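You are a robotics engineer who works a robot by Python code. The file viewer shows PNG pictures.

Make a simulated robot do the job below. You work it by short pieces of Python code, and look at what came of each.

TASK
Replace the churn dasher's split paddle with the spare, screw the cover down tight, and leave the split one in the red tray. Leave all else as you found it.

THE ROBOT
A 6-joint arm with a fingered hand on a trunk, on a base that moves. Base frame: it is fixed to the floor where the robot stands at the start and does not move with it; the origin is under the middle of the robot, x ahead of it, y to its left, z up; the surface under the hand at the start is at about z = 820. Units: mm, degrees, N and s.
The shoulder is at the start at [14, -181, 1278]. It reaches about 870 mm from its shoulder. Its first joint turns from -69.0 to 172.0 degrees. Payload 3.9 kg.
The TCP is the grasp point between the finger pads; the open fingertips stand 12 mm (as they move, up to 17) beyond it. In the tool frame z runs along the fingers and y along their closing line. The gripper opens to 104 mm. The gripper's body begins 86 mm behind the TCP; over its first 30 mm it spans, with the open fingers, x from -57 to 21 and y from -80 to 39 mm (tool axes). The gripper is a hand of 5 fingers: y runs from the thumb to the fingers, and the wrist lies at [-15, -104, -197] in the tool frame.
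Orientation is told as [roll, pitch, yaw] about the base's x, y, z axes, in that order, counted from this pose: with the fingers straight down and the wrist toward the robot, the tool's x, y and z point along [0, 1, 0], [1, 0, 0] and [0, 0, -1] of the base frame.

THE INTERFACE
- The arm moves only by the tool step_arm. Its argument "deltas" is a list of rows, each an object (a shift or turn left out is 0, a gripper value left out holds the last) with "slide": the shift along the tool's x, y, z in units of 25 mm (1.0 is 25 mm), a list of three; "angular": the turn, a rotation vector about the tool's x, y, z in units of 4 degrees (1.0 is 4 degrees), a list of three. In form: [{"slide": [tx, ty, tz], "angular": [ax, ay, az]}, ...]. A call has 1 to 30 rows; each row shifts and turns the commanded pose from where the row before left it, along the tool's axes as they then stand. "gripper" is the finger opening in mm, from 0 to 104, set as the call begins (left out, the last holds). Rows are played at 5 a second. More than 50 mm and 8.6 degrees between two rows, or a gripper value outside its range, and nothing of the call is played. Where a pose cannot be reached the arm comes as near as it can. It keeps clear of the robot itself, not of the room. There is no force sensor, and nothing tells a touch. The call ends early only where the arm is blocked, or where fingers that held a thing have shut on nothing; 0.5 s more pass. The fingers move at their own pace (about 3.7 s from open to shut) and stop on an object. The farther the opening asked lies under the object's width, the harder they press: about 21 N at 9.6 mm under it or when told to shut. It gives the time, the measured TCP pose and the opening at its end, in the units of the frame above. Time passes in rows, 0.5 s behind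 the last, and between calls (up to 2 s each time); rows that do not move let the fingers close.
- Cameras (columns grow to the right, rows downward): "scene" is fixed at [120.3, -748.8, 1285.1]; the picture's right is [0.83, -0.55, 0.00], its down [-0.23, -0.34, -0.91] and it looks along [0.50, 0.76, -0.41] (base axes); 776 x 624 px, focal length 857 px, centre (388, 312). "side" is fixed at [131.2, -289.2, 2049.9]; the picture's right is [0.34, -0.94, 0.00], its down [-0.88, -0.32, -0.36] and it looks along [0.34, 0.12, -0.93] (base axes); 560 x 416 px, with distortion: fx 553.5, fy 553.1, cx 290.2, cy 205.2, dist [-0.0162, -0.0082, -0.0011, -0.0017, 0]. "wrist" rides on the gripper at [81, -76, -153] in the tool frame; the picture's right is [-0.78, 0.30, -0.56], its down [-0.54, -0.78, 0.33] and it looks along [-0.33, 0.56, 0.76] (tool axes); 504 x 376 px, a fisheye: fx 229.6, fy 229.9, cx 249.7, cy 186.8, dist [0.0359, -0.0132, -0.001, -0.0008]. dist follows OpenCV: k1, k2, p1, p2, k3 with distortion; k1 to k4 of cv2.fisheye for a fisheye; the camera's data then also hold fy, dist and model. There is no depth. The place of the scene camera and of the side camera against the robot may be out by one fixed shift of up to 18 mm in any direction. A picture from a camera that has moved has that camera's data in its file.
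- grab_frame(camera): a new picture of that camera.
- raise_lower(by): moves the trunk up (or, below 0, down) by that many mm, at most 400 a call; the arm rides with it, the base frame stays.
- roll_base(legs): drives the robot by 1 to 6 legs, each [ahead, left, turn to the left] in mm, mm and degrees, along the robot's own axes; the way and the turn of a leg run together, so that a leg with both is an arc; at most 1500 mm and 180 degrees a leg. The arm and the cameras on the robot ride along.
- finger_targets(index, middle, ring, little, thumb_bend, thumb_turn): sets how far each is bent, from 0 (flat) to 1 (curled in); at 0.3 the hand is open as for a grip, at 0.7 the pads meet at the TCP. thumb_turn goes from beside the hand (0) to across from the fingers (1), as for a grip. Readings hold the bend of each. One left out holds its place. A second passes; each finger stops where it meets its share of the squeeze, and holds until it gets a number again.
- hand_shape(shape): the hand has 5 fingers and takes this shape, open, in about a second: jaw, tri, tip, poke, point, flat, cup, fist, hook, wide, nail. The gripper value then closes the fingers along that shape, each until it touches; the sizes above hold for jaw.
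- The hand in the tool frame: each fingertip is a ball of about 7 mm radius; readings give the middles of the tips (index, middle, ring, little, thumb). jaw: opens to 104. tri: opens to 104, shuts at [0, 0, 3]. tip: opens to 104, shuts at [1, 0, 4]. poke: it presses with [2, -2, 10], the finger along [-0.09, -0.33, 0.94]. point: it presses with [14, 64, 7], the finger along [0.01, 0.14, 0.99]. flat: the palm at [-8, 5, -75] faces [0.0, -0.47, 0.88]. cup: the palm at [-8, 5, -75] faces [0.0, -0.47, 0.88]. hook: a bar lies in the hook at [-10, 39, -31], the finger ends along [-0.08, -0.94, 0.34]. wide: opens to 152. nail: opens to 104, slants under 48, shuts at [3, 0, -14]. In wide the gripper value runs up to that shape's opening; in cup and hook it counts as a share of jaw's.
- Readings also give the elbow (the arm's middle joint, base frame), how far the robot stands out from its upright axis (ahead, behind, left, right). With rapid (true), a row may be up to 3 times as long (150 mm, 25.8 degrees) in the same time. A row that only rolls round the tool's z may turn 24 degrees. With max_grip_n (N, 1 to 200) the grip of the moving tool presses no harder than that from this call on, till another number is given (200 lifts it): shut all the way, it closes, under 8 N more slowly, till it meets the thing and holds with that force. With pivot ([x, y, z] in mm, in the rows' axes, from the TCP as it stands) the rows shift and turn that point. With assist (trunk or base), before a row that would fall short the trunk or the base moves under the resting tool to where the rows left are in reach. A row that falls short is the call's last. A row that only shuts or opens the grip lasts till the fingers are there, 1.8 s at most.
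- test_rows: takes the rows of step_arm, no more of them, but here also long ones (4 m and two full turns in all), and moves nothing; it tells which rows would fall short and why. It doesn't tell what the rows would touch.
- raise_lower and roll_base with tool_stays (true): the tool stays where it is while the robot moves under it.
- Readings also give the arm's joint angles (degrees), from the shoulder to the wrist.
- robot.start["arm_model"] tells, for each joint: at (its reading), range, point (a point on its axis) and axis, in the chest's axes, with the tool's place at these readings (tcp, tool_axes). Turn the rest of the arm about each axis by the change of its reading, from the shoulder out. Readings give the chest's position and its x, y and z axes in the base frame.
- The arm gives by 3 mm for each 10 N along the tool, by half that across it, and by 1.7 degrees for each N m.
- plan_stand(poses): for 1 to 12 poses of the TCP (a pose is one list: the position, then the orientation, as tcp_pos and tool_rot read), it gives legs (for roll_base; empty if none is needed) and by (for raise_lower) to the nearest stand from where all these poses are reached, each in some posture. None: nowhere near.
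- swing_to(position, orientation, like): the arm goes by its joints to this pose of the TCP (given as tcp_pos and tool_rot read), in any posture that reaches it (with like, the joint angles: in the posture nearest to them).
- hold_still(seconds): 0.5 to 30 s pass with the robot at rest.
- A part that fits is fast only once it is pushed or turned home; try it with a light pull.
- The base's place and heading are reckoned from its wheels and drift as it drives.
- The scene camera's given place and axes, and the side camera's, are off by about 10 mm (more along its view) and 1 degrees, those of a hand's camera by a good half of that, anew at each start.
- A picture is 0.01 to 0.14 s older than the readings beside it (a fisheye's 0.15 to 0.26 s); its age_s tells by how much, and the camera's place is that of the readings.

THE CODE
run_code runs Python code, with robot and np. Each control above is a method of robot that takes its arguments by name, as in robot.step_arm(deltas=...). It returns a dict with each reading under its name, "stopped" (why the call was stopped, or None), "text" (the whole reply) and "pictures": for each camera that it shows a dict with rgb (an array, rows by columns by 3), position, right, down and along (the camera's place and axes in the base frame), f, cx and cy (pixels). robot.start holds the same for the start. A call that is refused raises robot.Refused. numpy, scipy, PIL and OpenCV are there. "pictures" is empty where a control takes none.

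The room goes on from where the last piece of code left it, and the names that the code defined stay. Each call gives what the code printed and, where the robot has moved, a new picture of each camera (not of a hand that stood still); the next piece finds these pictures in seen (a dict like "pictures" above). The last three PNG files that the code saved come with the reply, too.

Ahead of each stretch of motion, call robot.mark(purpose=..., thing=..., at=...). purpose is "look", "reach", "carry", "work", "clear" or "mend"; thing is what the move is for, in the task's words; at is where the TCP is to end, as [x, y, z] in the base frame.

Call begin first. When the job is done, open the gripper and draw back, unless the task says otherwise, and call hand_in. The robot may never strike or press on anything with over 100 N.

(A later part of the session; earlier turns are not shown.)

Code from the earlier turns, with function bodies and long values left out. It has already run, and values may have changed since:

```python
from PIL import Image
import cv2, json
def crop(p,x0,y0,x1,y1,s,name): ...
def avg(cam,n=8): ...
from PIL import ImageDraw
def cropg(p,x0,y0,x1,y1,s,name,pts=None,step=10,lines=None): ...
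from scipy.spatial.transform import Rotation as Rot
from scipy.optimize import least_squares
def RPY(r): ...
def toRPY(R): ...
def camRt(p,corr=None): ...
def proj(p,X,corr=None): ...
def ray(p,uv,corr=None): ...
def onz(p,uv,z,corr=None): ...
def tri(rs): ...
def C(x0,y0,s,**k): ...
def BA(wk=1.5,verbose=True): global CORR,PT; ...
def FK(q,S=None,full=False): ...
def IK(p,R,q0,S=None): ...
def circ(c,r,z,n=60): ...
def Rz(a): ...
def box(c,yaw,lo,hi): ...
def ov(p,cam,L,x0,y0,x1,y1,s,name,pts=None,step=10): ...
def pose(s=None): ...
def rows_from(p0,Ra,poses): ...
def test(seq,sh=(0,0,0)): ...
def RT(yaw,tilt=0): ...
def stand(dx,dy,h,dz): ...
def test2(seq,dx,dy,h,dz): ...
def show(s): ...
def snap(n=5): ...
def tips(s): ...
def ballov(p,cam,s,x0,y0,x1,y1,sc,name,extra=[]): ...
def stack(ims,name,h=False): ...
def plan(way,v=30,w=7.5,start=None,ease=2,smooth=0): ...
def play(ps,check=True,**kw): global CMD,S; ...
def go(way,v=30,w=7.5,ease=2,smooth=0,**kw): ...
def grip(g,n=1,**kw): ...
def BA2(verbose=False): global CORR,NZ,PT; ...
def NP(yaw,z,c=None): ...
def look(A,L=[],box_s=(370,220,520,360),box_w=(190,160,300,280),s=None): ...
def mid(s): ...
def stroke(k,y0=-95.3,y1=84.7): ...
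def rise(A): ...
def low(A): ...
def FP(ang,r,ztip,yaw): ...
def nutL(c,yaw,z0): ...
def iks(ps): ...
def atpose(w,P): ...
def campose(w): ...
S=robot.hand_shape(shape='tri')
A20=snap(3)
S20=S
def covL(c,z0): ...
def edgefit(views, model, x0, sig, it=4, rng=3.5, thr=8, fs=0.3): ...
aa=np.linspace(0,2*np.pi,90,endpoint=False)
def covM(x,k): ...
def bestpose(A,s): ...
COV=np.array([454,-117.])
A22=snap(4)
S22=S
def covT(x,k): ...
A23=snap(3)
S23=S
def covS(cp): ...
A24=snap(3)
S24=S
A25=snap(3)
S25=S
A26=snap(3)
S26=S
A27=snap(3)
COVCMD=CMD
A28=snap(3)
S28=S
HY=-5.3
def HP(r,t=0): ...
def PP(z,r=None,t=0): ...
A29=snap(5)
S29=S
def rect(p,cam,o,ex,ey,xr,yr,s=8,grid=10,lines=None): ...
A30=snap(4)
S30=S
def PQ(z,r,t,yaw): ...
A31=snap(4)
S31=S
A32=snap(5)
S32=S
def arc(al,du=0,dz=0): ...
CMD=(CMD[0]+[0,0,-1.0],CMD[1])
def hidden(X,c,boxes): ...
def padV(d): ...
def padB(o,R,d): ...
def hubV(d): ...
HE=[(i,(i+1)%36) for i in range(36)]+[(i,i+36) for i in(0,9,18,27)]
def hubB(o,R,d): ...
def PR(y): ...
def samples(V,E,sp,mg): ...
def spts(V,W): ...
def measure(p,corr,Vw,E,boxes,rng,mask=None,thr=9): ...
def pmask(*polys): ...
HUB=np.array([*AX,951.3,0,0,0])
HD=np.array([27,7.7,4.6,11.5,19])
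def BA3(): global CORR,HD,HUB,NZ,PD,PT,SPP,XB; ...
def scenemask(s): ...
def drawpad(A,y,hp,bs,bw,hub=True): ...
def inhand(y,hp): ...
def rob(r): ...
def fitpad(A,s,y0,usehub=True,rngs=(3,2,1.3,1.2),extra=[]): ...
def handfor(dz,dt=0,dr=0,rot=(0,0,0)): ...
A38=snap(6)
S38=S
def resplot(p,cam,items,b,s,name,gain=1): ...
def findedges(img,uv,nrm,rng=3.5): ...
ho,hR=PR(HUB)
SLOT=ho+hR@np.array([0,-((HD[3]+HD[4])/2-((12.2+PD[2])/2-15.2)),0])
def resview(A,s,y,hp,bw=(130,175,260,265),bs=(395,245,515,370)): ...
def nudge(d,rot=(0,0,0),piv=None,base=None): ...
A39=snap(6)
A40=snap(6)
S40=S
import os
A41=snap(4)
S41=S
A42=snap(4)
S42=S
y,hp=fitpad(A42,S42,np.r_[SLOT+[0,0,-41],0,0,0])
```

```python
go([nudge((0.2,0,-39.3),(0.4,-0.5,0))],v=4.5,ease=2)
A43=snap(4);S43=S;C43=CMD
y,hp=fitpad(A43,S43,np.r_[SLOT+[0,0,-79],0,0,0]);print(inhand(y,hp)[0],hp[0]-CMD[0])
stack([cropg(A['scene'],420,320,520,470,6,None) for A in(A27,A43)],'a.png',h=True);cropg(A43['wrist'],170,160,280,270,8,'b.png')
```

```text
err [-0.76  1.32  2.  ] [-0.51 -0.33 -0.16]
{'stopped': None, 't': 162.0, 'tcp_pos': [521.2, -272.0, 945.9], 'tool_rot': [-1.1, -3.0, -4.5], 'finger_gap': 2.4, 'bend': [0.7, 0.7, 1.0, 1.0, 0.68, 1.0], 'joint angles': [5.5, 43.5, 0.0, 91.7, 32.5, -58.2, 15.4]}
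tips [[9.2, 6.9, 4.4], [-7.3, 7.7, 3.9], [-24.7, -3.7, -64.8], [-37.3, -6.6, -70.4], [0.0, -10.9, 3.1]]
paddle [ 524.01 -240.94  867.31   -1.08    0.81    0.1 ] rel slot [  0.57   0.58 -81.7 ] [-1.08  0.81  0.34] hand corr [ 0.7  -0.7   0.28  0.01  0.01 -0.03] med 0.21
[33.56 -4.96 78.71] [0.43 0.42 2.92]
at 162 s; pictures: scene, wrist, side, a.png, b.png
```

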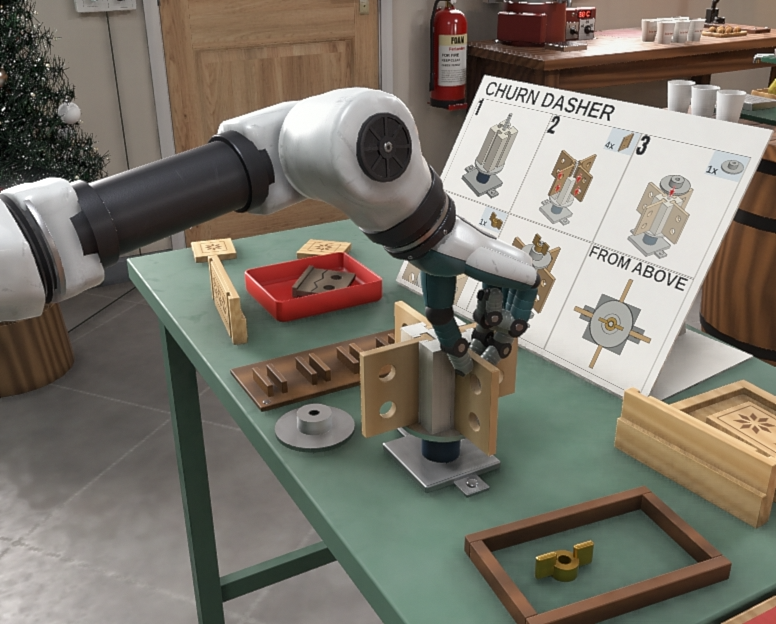

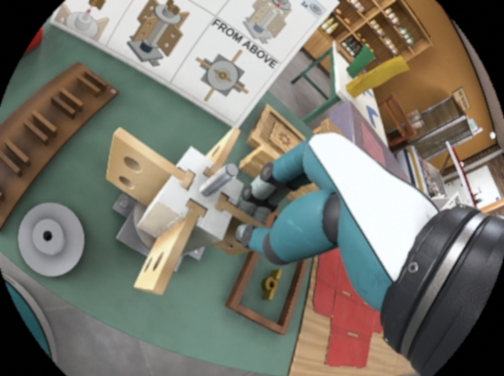

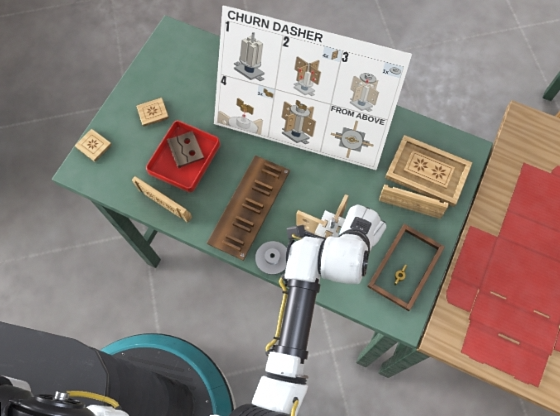

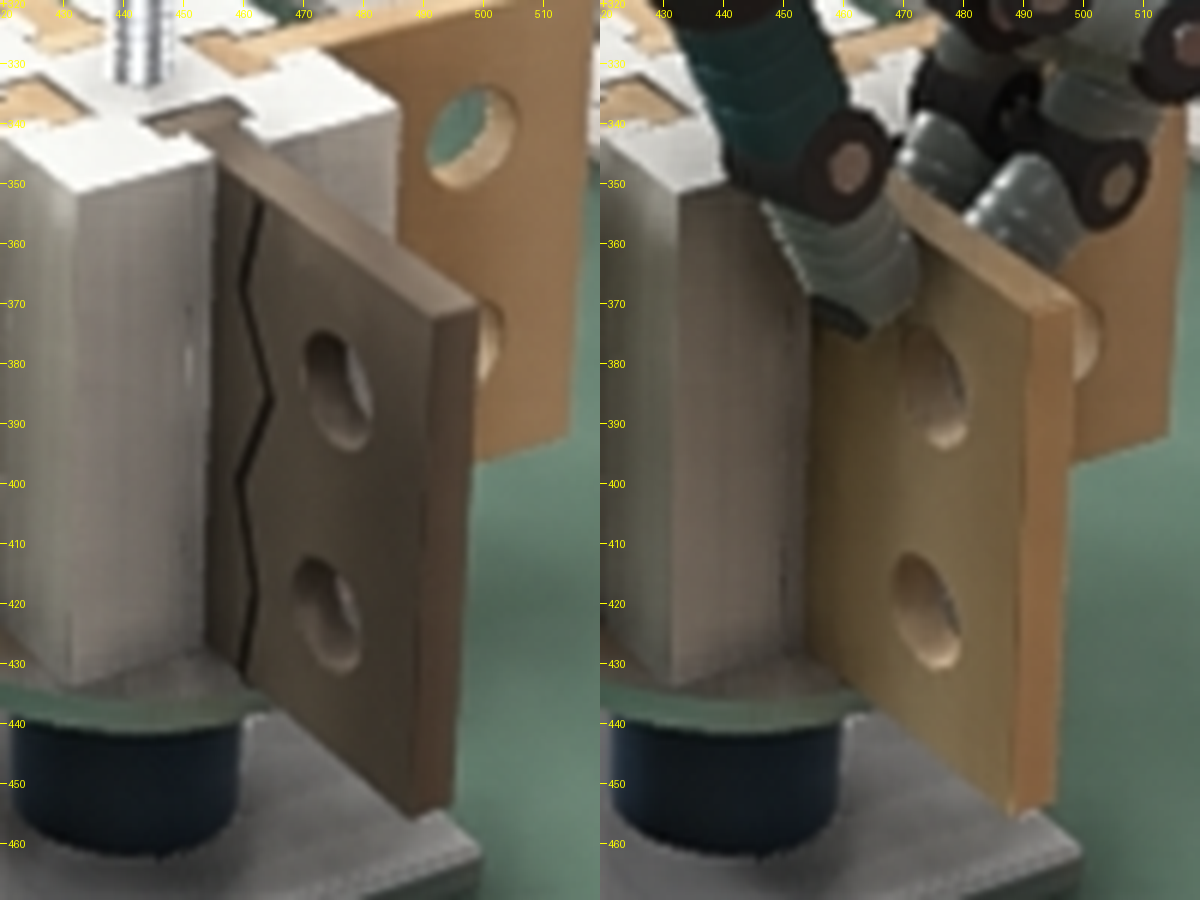

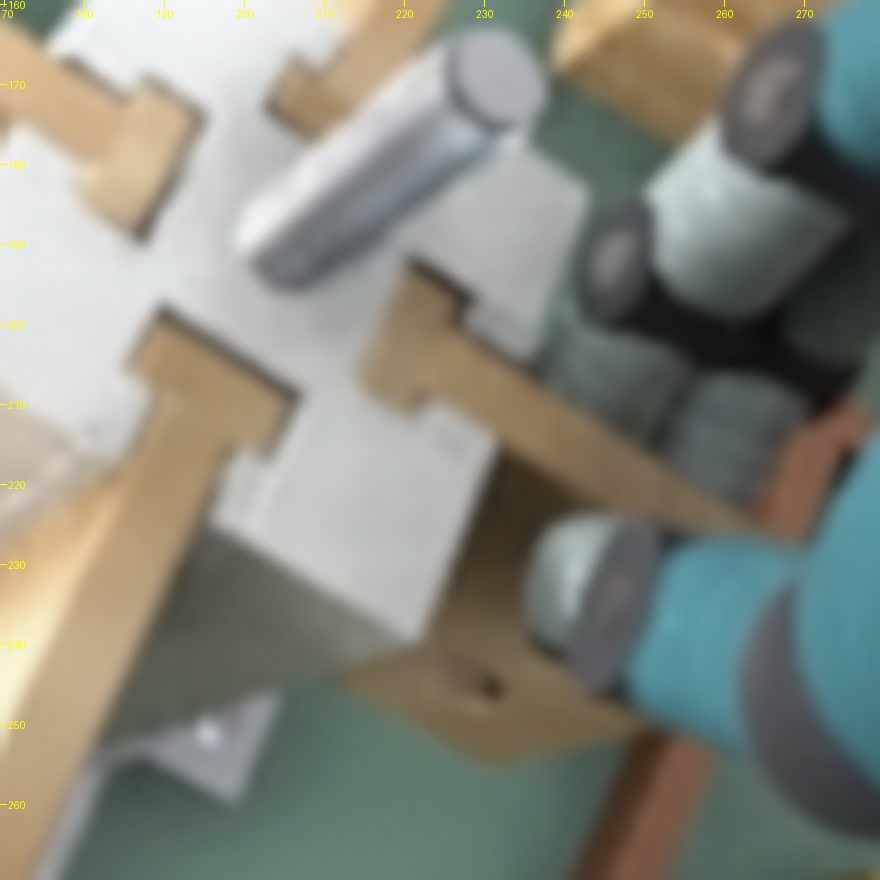

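```python
cs=[]
for A,s in[(A28,S28),(A29,S29),(A30,S30),(A31,S31),(A32,S32),(A38,S38),(A42,S42),(A43,S43)]:
    P_=bestpose(A,s);w=atpose(A['wrist'],P_)
    x,m,D=edgefit([(w,'wrist')],covS(w['position']),np.array([*COV,825,38.2]),[10,10,.01,5],rng=3);print(x,round(m,2),P_[1].T@(x[:3]-P_[0]));cs.append(x[:2])
print(COVCMD[0])
robot.mark(purpose='clear',thing='spare paddle',at=[*HP(47),1012])
grip(46)
OFF=np.array([0.2,0.3,0]);COV2=np.mean(cs,0)*.5+cs[0]*.5;print(COV2)
robot.mark(purpose='reach',thing='cover',at=[*COV2,839])
ps=plan([(np.r_[HP(48),1016],RT(HY)),NP(-2,1016,(480,-180)),NP(0,965,COV2),NP(0,865,COV2)],v=32,smooth=1.0)
ps+=plan([NP(0,839,COV2)],v=9,ease=1,start=ps[-1])
play(ps)
A44=snap(4);S44=S;C44=CMD;P_=bestpose(A44,S);w=atpose(A44['wrist'],P_)
x,m,D=edgefit([(w,'wrist')],covS(w['position']),np.array([*COV,825,38.2]),[10,10,.01,5],rng=3);print(x,round(m,2),P_[1].T@(x[:3]-P_[0]),P_[0]-CMD[0])
look(A44,covL(x[:2],820),box_s=(250,330,400,470),box_w=(180,160,310,300));cropg(A44['scene'],390,300,510,385,9,'c.png')
```

```text
[ 454.42 -116.28  825.     37.54] 0.25 [ 0.55  0.45 14.85]
[ 453.67 -117.62  825.     38.18] 0.09 [146.57 -79.3  148.  ]
[ 453.05 -117.58  825.     38.45] 0.11 [148.4  -81.9  121.04]
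[ 453.54 -116.83  825.     38.66] 0.11 [151.05 -79.64 139.79]
[ 453.16 -116.46  825.     38.67] 0.07 [151.87 -78.12 210.43]
[ 453.8  -116.46  825.     38.52] 0.06 [156.61 -86.07 203.38]
[ 453.69 -117.86  825.     38.35] 0.09 [152.15 -86.94 152.47]
[ 453.34 -117.36  825.     38.26] 0.12 [151.46 -86.2  114.22]
[ 453.6 -116.8  839.3]
err [0.24 1.02 0.2 ] [-0.31 -0.25 -0.05]
{'stopped': None, 't': 163.7, 'tcp_pos': [522.2, -272.3, 944.1], 'tool_rot': [-0.9, -2.9, -4.4], 'finger_gap': 45.4, 'bend': [0.52, 0.52, 0.95, 0.96, 0.53, 1.0], 'joint angles': [5.6, 43.3, 0.0, 91.5, 32.5, -58.1, 15.2]}
tips [[9.3, 30.3, 3.7], [-8.8, 29.9, 3.4], [-25.3, -6.0, -55.4], [-36.9, -8.2, -61.9], [-0.2, -30.1, 3.3]]
[ 454.   -116.67]
err [ 0.7  -0.13 -0.5 ] [-0.3 -0.1  0.2]
{'stopped': None, 't': 167.7, 'tcp_pos': [454.4, -117.0, 838.5], 'tool_rot': [-0.3, -0.1, 0.2], 'finger_gap': 45.6, 'bend': [0.52, 0.52, 0.95, 0.96, 0.53, 1.0], 'joint angles': [-3.2, 17.1, 0.0, 98.3, 9.6, -58.2, 11.6]}
tips [[9.3, 30.3, 3.7], [-8.8, 29.9, 3.4], [-24.4, -7.3, -55.1], [-35.9, -7.6, -61.4], [-0.2, -30.1, 3.3]]
[ 454.62 -116.4   825.     38.49] 0.2 [ 1.23 -0.8  13.97] [ 1.67 -0.67 -0.02]
at 168 s; pictures: scene, wrist, side, a.png, b.png, c.png
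```

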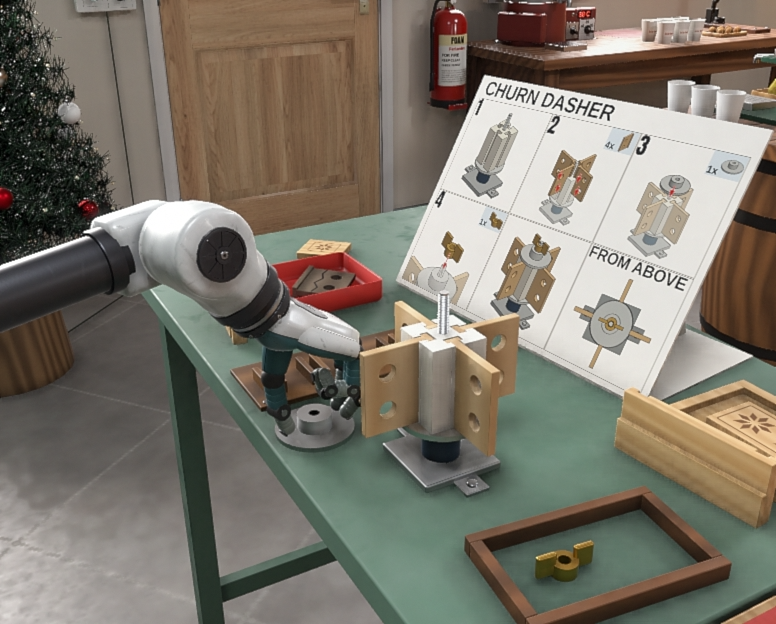

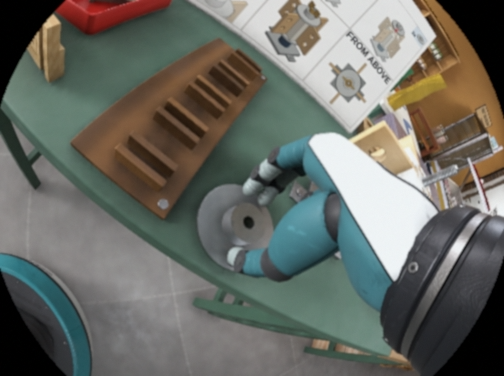

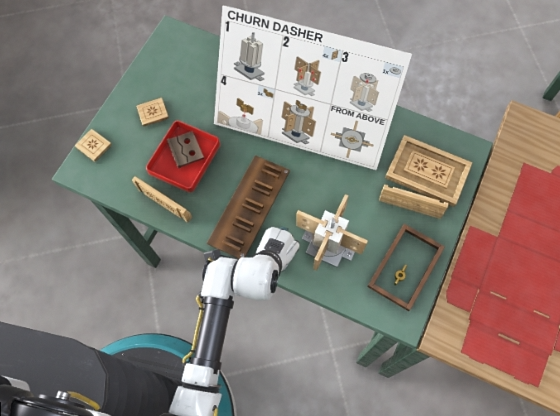

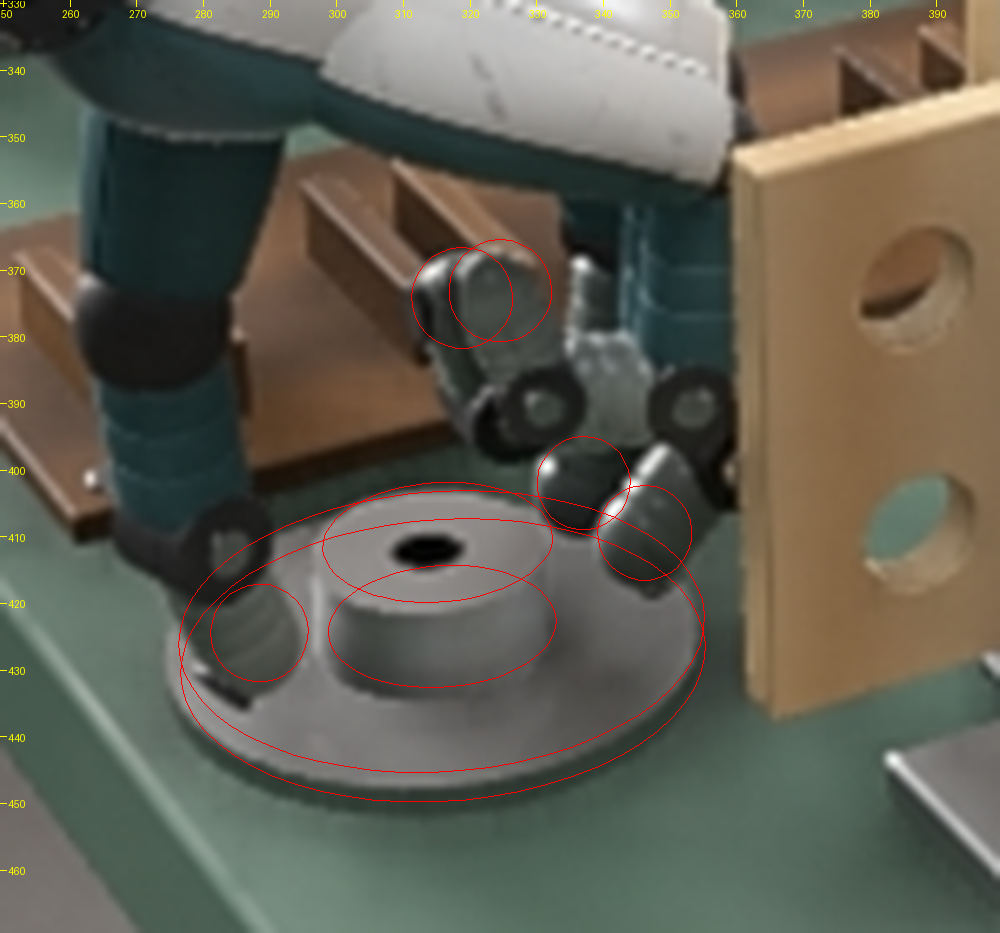

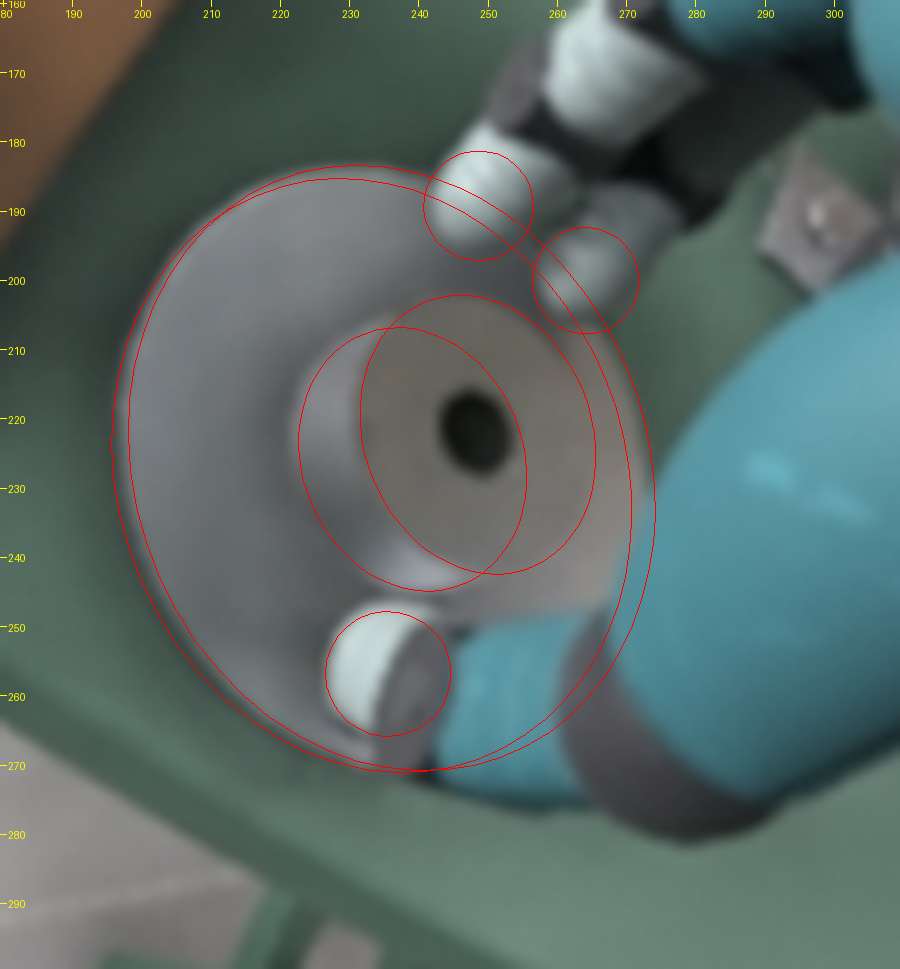

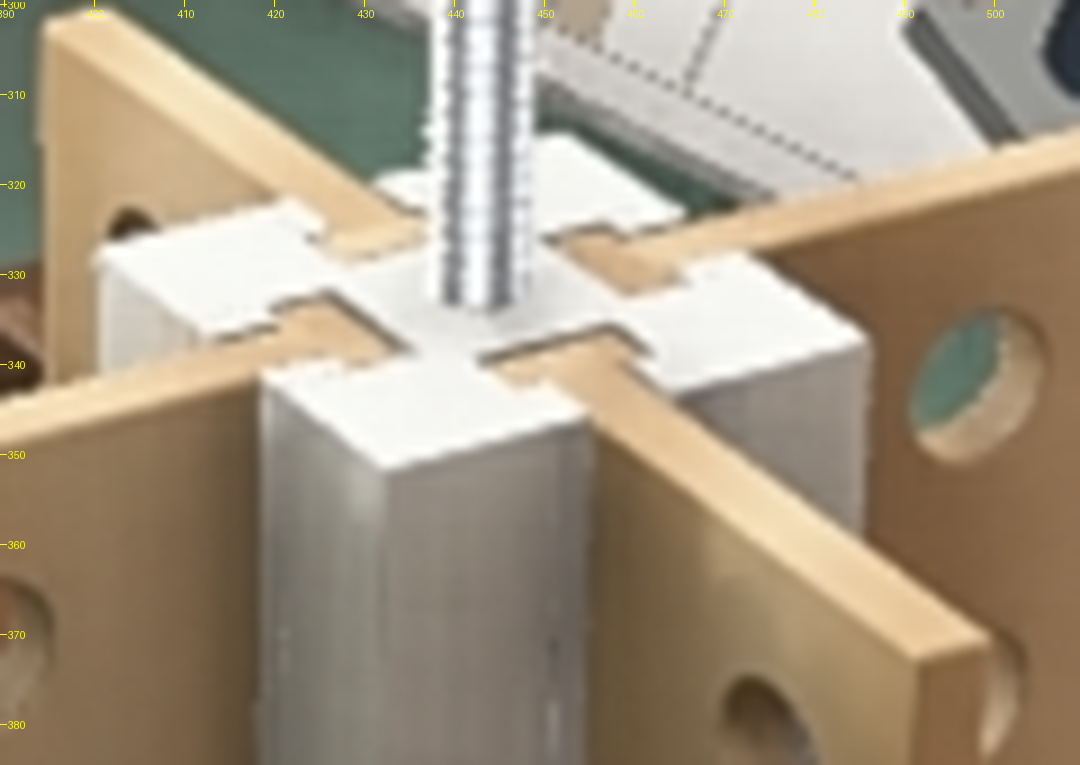

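```python
AX=HUB[:2].copy();OFF=np.array([0,-0.8,0])
g=(CMD[0]+[-0.3,1.2,0.2],CMD[1])
play([g]*10,gripper=0,max_grip_n=200)
robot.mark(purpose='carry',thing='cover',at=[*AX,969])
ps=plan([(g[0]+[0,0,14],g[1])],v=7,ease=1)
ps+=plan([NP(0,980,COV2),NP(-5,1020,(495,-182)),NP(-8,1019)],v=28,smooth=1.1,start=ps[-1])
ps+=plan([NP(-8,1012)],v=4,ease=1,start=ps[-1])
play(ps)
A45=snap(6);S45=S;C45=CMD;print(bestpose(A45,S)[0]-CMD[0])
stack([cropg(A['scene'],385,235,500,350,5.5,None) for A in(A26,A45)],'a.png',h=True);stack([cropg(A['wrist'],160,170,280,290,5.5,None) for A in(A26,A45)],'b.png',h=True)
```

```text
err [0.5  0.27 0.  ] [-0.4 -0.4  0.2]
{'stopped': None, 't': 169.8, 'tcp_pos': [453.9, -115.4, 839.2], 'tool_rot': [-0.4, -0.4, 0.2], 'finger_gap': 25.3, 'bend': [0.61, 0.6, 1.0, 1.0, 0.59, 1.0], 'joint angles': [-3.2, 16.7, 0.0, 98.2, 9.2, -58.0, 11.5]}
tips [[7.6, 19.1, 3.5], [-8.8, 19.4, 3.6], [-24.8, -6.4, -63.5], [-36.1, -7.2, -68.9], [-0.1, -22.2, 3.2]]
err [-1.68  2.08  0.3 ] [-0.14 -0.28 -0.1 ]
{'stopped': None, 't': 173.7, 'tcp_pos': [524.0, -224.1, 1012.3], 'tool_rot': [-0.1, -0.3, -8.1], 'finger_gap': 23.9, 'bend': [0.62, 0.6, 1.0, 1.0, 0.62, 1.0], 'joint angles': [11.7, 40.8, 0.0, 101.8, 28.1, -76.1, 22.9]}
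tips [[8.9, 18.2, 4.4], [-8.8, 19.4, 3.6], [-25.1, -4.5, -66.3], [-37.0, -4.8, -70.4], [-0.9, -21.2, 3.3]]
[-0.9   1.31  0.65]
at 174 s; pictures: scene, wrist, side, a.png, b.png
```

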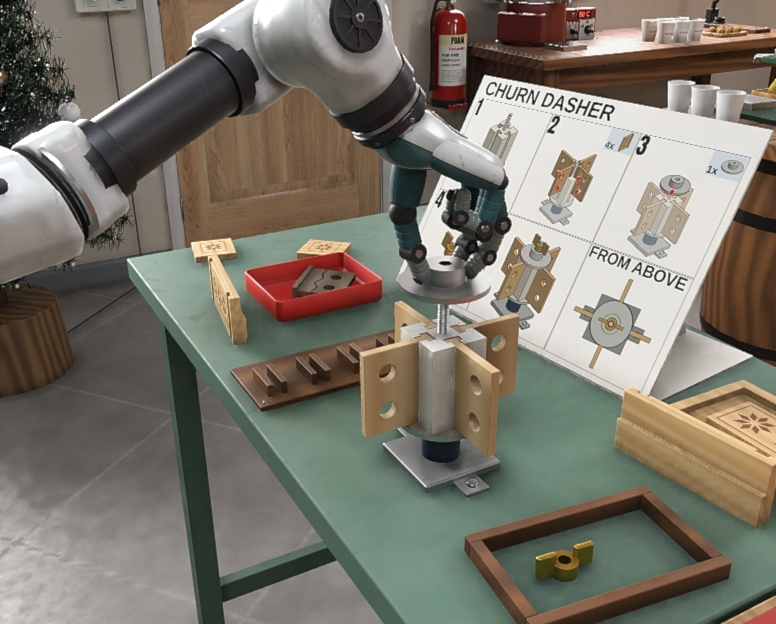

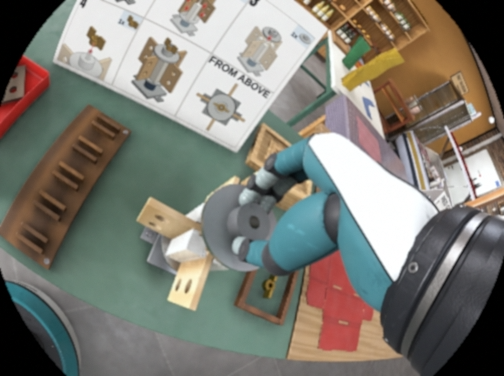

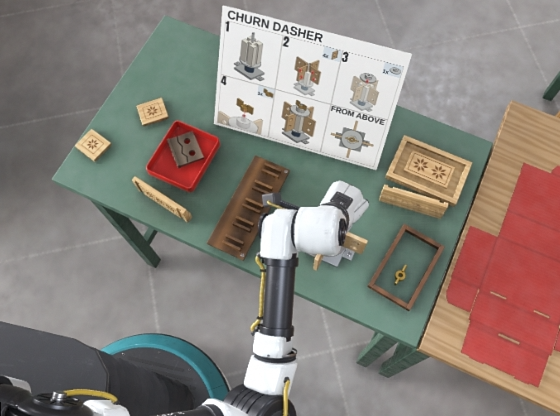

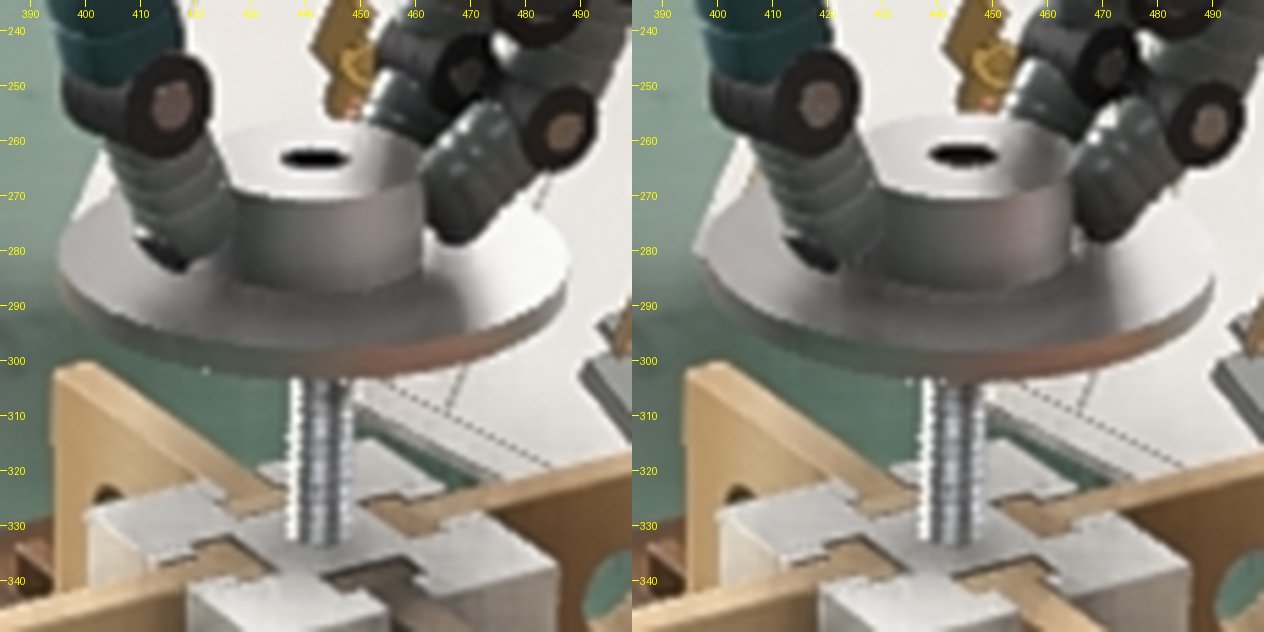

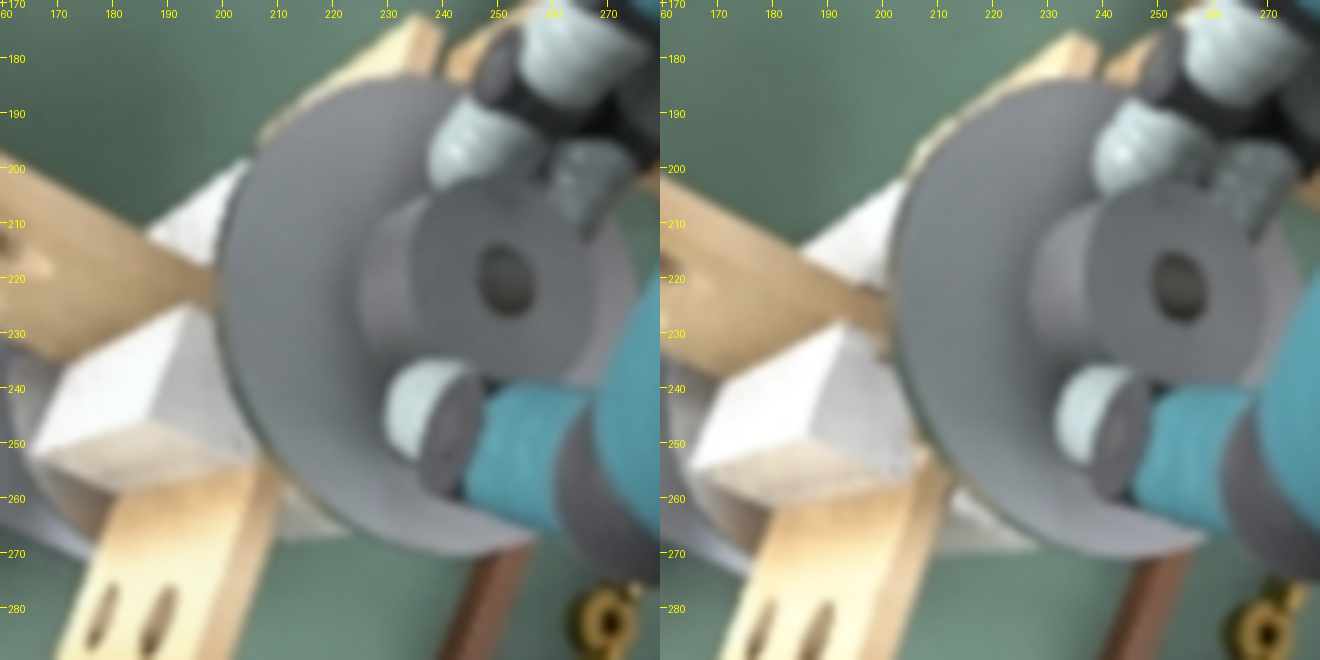

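```python
def fingermask(p,cam,s,hpz):
    P0,R=hpz;polys=[];ft_=np.array(s['fingertips']);c=camRt(p,CORR[cam])[1]
    for i in([0,1,4] if s['shape']=='tri' else [0,4]):
        pts=[(ft_[i],8.5),(ft_[i]+[0,-9,-18],12),(ft_[i]+[0,-18,-55],16)] if i==4 else [(ft_[i],8),(ft_[i]+[0,13,-11],11),(ft_[i]+[0,25,-35],12)]
        Q=[]
        for q,r in pts:
            X=P0+R@q;Q.append(proj(p,X,CORR[cam])[0]+r*p['f']/np.linalg.norm(X-c)*np.c_[np.cos(aa),np.sin(aa)])
        polys.append(cv2.convexHull(np.concatenate(Q).astype(np.float32))[:,0])
    if cam=='wrist': polys.append([(267,236),(300,190),(504,190),(504,376),(330,300),(275,285),(250,270)])
    return pmask(*polys)
COVC=dict(circles=[(38.3,0),(38.3,5),(16.5,19.5),(5.8,19.5)],cyl=[(38.3,0,5),(16.5,0,19.5)],boxes=[])
def fitround(A,s,y0,M,rngs=(3,2,1.3,1.2),draw=None,covon=False):
    P_=bestpose(A,s);x=np.r_[y0,np.zeros(6)];HV=hubV(HD)@hR.T+ho;HEx=list(HE)
    def hp(x): return (P_[0]+x[6:9],Rot.from_rotvec(np.radians(x[9:12])).as_matrix()@P_[1])
    def pic(x,cam): return atpose(A['wrist'],hp(x)) if cam=='wrist' else A[cam]
    Lp=[];Lt=[]
    for r,z in M['circles']:
        a=np.linspace(0,2*np.pi,int(max(40,r*3.5)),endpoint=False);Lp.append(np.c_[r*np.cos(a),r*np.sin(a),0*a+z]);Lt.append(np.c_[-np.sin(a),np.cos(a),0*a])
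    for lo,hi in M['boxes']:
        for e in box([0,0],0,lo,hi):
            Ln=np.linalg.norm(e[1]-e[0])
            if Ln>6: f=np.linspace(2/Ln,1-2/Ln,int(Ln/1.5))[:,None];Lp.append(e[0]*(1-f)+e[1]*f);Lt.append(np.tile((e[1]-e[0])/Ln,(len(f),1)))
    Lp=np.concatenate(Lp);Lt=np.concatenate(Lt)
    def hidc(X,c,o,R,cyl,g=-.15):
        a=(X-o)@R;d=(c-o)@R-a;d/=np.linalg.norm(d,axis=1)[:,None];Q=a[:,None]+np.arange(.5,140,.7)[None,:,None]*d[:,None];rr=np.hypot(Q[...,0],Q[...,1])
        return np.any([((rr<r+g)&(Q[...,2]>z0-g)&(Q[...,2]<z1+g)).any(1) for r,z0,z1 in cyl],0)
    bh=hubB(ho,hR,HD)+[(ho,hR,(-79,-5,-79),(79,5,-.3)),(ho,hR,(-5,-79,-79),(5,79,-.3))]
    for rng in rngs:
        o,R=PR(x[:6]);ME=[]
        for cam in('scene','wrist'):
            p=pic(x,cam);c=camRt(p,CORR[cam])[1];X=Lp@R.T+o;uv=proj(p,X,CORR[cam]);mk=fingermask(p,cam,s,hp(x))
            ok=~hidc(X,c,o,R,M['cyl'])&~mk(uv)&~hidden(X,c,[(o,R,lo,hi) for lo,hi in M['boxes']])
            d=proj(p,X[ok]+.01*Lt[ok]@R.T,CORR[cam])-uv[ok];d/=np.linalg.norm(d,axis=1)[:,None];n=np.c_[-d[:,1],d[:,0]];e,g=findedges(p['rgb'],uv[ok],n,rng)
            ME.append((cam,Lp[ok],True,e,n,np.where(g>7,np.minimum(g/20,1),0)))
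        W,e,n,w=measure(p,CORR['wrist'],HV,HEx,bh,rng,mk);X=spts(HV,W);w=w*~hidc(X,c,o,R,M['cyl'],2.5)
        if covon is not False: w=w*~hidc(X,c,covon,np.eye(3),COVC['cyl'],2.5)
        ME.append(('wrist',X,False,e,n,w))
        if covon is not False:
            X,T=covS(c)(np.r_[covon[:2],covon[2]+5,38.3],0);uv=proj(p,X,CORR['wrist']);ok=~mk(uv)&~hidc(X,c,o,R,M['cyl'],2.5)&~hidden(X,c,[(o,R,np.array(lo)-2.5,np.array(hi)+2.5) for lo,hi in M['boxes']])
            d=proj(p,X[ok]+.01*T[ok],CORR['wrist'])-uv[ok];d/=np.linalg.norm(d,axis=1)[:,None];n=np.c_[-d[:,1],d[:,0]];e,g=findedges(p['rgb'],uv[ok],n,rng)
            ME.append(('wrist',X[ok],False,e,n,np.where(g>7,np.minimum(g/20,1),0)))
        def uvs(x):
            o,R=PR(x[:6]);return [proj(pic(x,cam),L@R.T+o if mv else L,CORR[cam]) for cam,L,mv,e,n,w in ME]
        def res(x): return np.concatenate([rob(((uv-m[3])*m[4]).sum(1)*m[5]/.35)*.6 for uv,m in zip(uvs(x),ME)]+[x[6:]/[.7,.7,.6,.06,.06,.06],[(x[5]-y0[5])/(10 if M['boxes'] else .1)]])
        r=least_squares(res,x);x=r.x
    print('rel axis',x[:3]-ho,'tilt(hub frame)',x[3:6],'hand corr',x[6:9],'n',[int((m[5]>0).sum()) for m in ME],'med %.2f'%(np.median(np.abs(r.fun[r.fun!=0]))*.35/.6),'in tool',hp(x)[1].T@(x[:3]-hp(x)[0]))
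    if draw:
        for cam,b,nm in(('scene',draw[0],'a.png'),('wrist',draw[1],'b.png')):
            sc=min(1100/(b[2]-b[0]),1000/(b[3]-b[1]));im=cropg(A[cam],*b,sc,None);d=ImageDraw.Draw(im)
            for uv,m in zip(uvs(x),ME):
                if m[0]==cam:
                    for pts,col in((uv,(255,0,0)),(m[3],(0,0,255))):
                        for q in pts[m[5]>0]:
                            X=(q[0]+.5-b[0])*sc;Y=(q[1]+.5-b[1])*sc;d.ellipse([X-1.5,Y-1.5,X+1.5,Y+1.5],fill=col)
            im.save(nm)
    return x[:6],hp(x)
for A,s,dz in[(A20,S20,0),(A22,S22,0),(A23,S23,0),(A24,S24,0),(A25,S25,5.5),(A26,S26,44)]: fitround(A,s,np.r_[ho+[0,0,dz],0,0,0],COVC)
y,hp=fitround(A45,S45,np.r_[ho+[1,0,44],0,0,0],COVC,draw=((385,235,500,350),(155,170,285,290)))
```

```text
rel axis [0.27 0.32 0.56] tilt(hub frame) [ 1.08 -1.    0.  ] hand corr [ 0.57  0.89 -1.9 ] n [270, 230, 39] med 0.24 in tool [-1.12 -0.62 55.05]
rel axis [0.41 0.65 0.36] tilt(hub frame) [ 1.21 -1.04  0.  ] hand corr [-0.5   1.26 -1.9 ] n [276, 200, 39] med 0.27 in tool [ 0.23  0.27 47.19]
rel axis [-0.52  1.56  0.01] tilt(hub frame) [ 1.17 -0.26 -0.  ] hand corr [-0.55  0.58 -0.5 ] n [235, 169, 78] med 0.20 in tool [ 0.21  0.85 19.12]
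rel axis [-0.25  1.24  0.49] tilt(hub frame) [ 1.65 -1.1   0.  ] hand corr [-1.07 -0.41 -0.38] n [211, 152, 77] med 0.21 in tool [ 0.85  0.51 18.69]
rel axis [-0.25  0.84  5.57] tilt(hub frame) [ 0.98 -0.5  -0.  ] hand corr [ 0.58  0.13 -0.91] n [214, 168, 79] med 0.23 in tool [ 0.64  0.07 17.87]
rel axis [-1.44  0.56 44.48] tilt(hub frame) [ 0.34 -0.05 -0.  ] hand corr [ 0.   -0.61 -1.13] n [196, 188, 96] med 0.24 in tool [ 1.11 -0.84 18.16]
rel axis [ 0.71  0.36 44.94] tilt(hub frame) [ 2.21 -0.59  0.  ] hand corr [ 1.55 -0.41 -1.  ] n [197, 187, 110] med 0.25 in tool [-0.5  -0.76 17.68]
at 174 s; pictures: a.png, b.png
```

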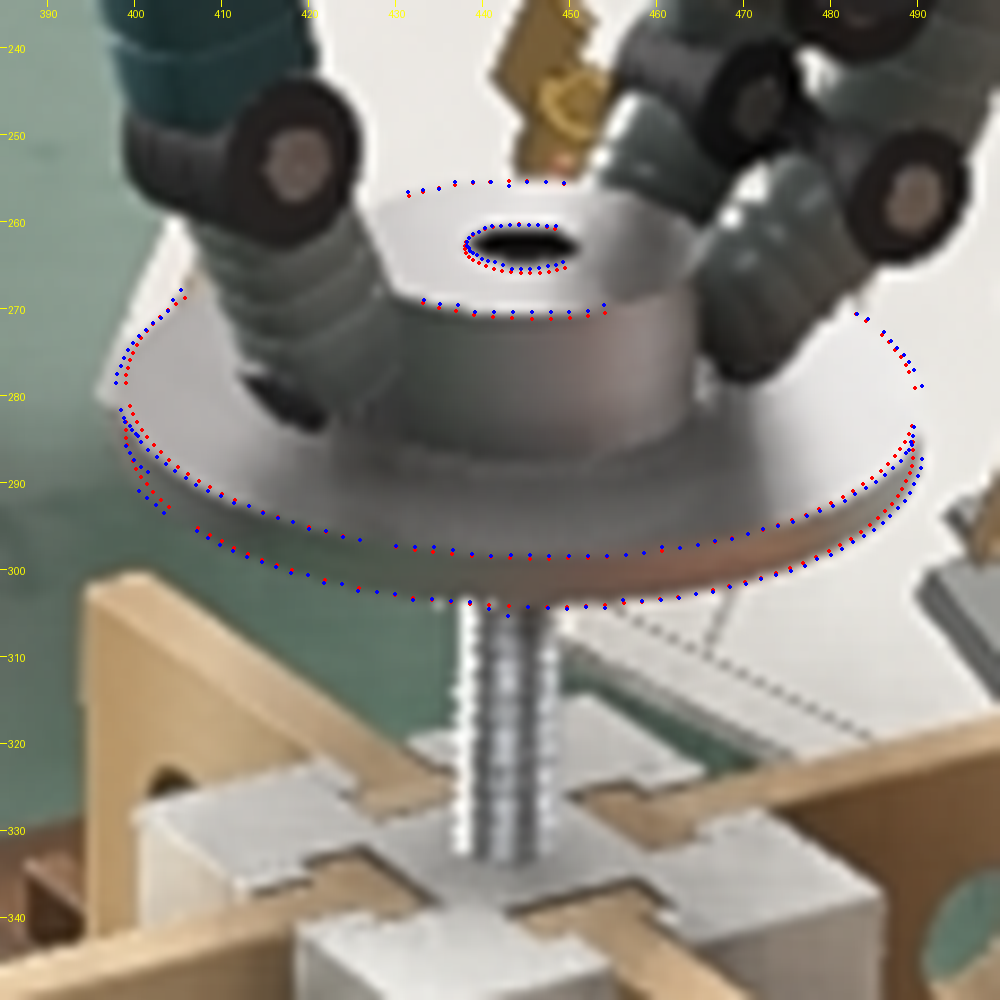

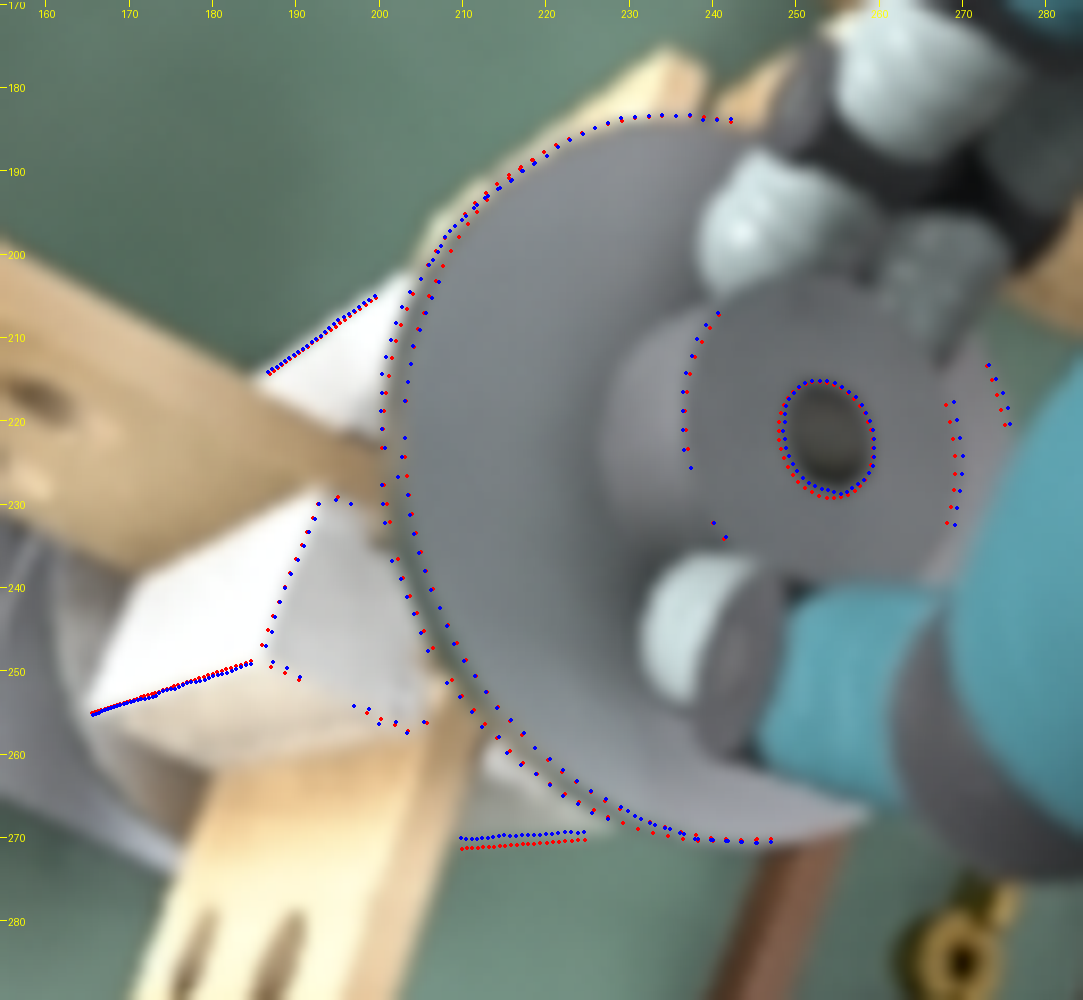

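```python
piv=y[:3]-hp[0]+CMD[0]
go([nudge((-0.35,0.2,-4),(-1.0,-0.1,0),piv),nudge((-0.35,0.2,-11.5),(-1.0,-0.1,0),piv)],v=2,w=1,ease=1)
A46=snap(4);S46=S;C46=CMD
y,hp=fitround(A46,S46,np.r_[ho+[0,0,35],0,0,0],COVC,draw=((385,235,500,350),(155,170,285,290)))
```

```text
err [ 0.15  1.63 -0.09] [ 0.06 -0.27 -0.1 ]
{'stopped': None, 't': 175.3, 'tcp_pos': [525.5, -224.0, 1000.4], 'tool_rot': [-0.9, -0.4, -8.1], 'finger_gap': 23.9, 'bend': [0.62, 0.6, 1.0, 1.0, 0.62, 1.0], 'joint angles': [11.3, 39.1, 0.0, 100.9, 25.9, -75.2, 22.0]}
tips [[8.9, 18.2, 4.4], [-8.8, 19.4, 3.6], [-25.1, -4.5, -66.3], [-37.0, -4.8, -70.4], [-0.9, -21.2, 3.3]]
rel axis [ 0.07  0.96 33.67] tilt(hub frame) [ 1.33 -0.61  0.  ] hand corr [ 0.03  0.34 -1.27] n [196, 187, 91] med 0.25 in tool [-0.32 -0.98 17.21]
at 175 s; pictures: scene, wrist, side, a.png, b.png
```

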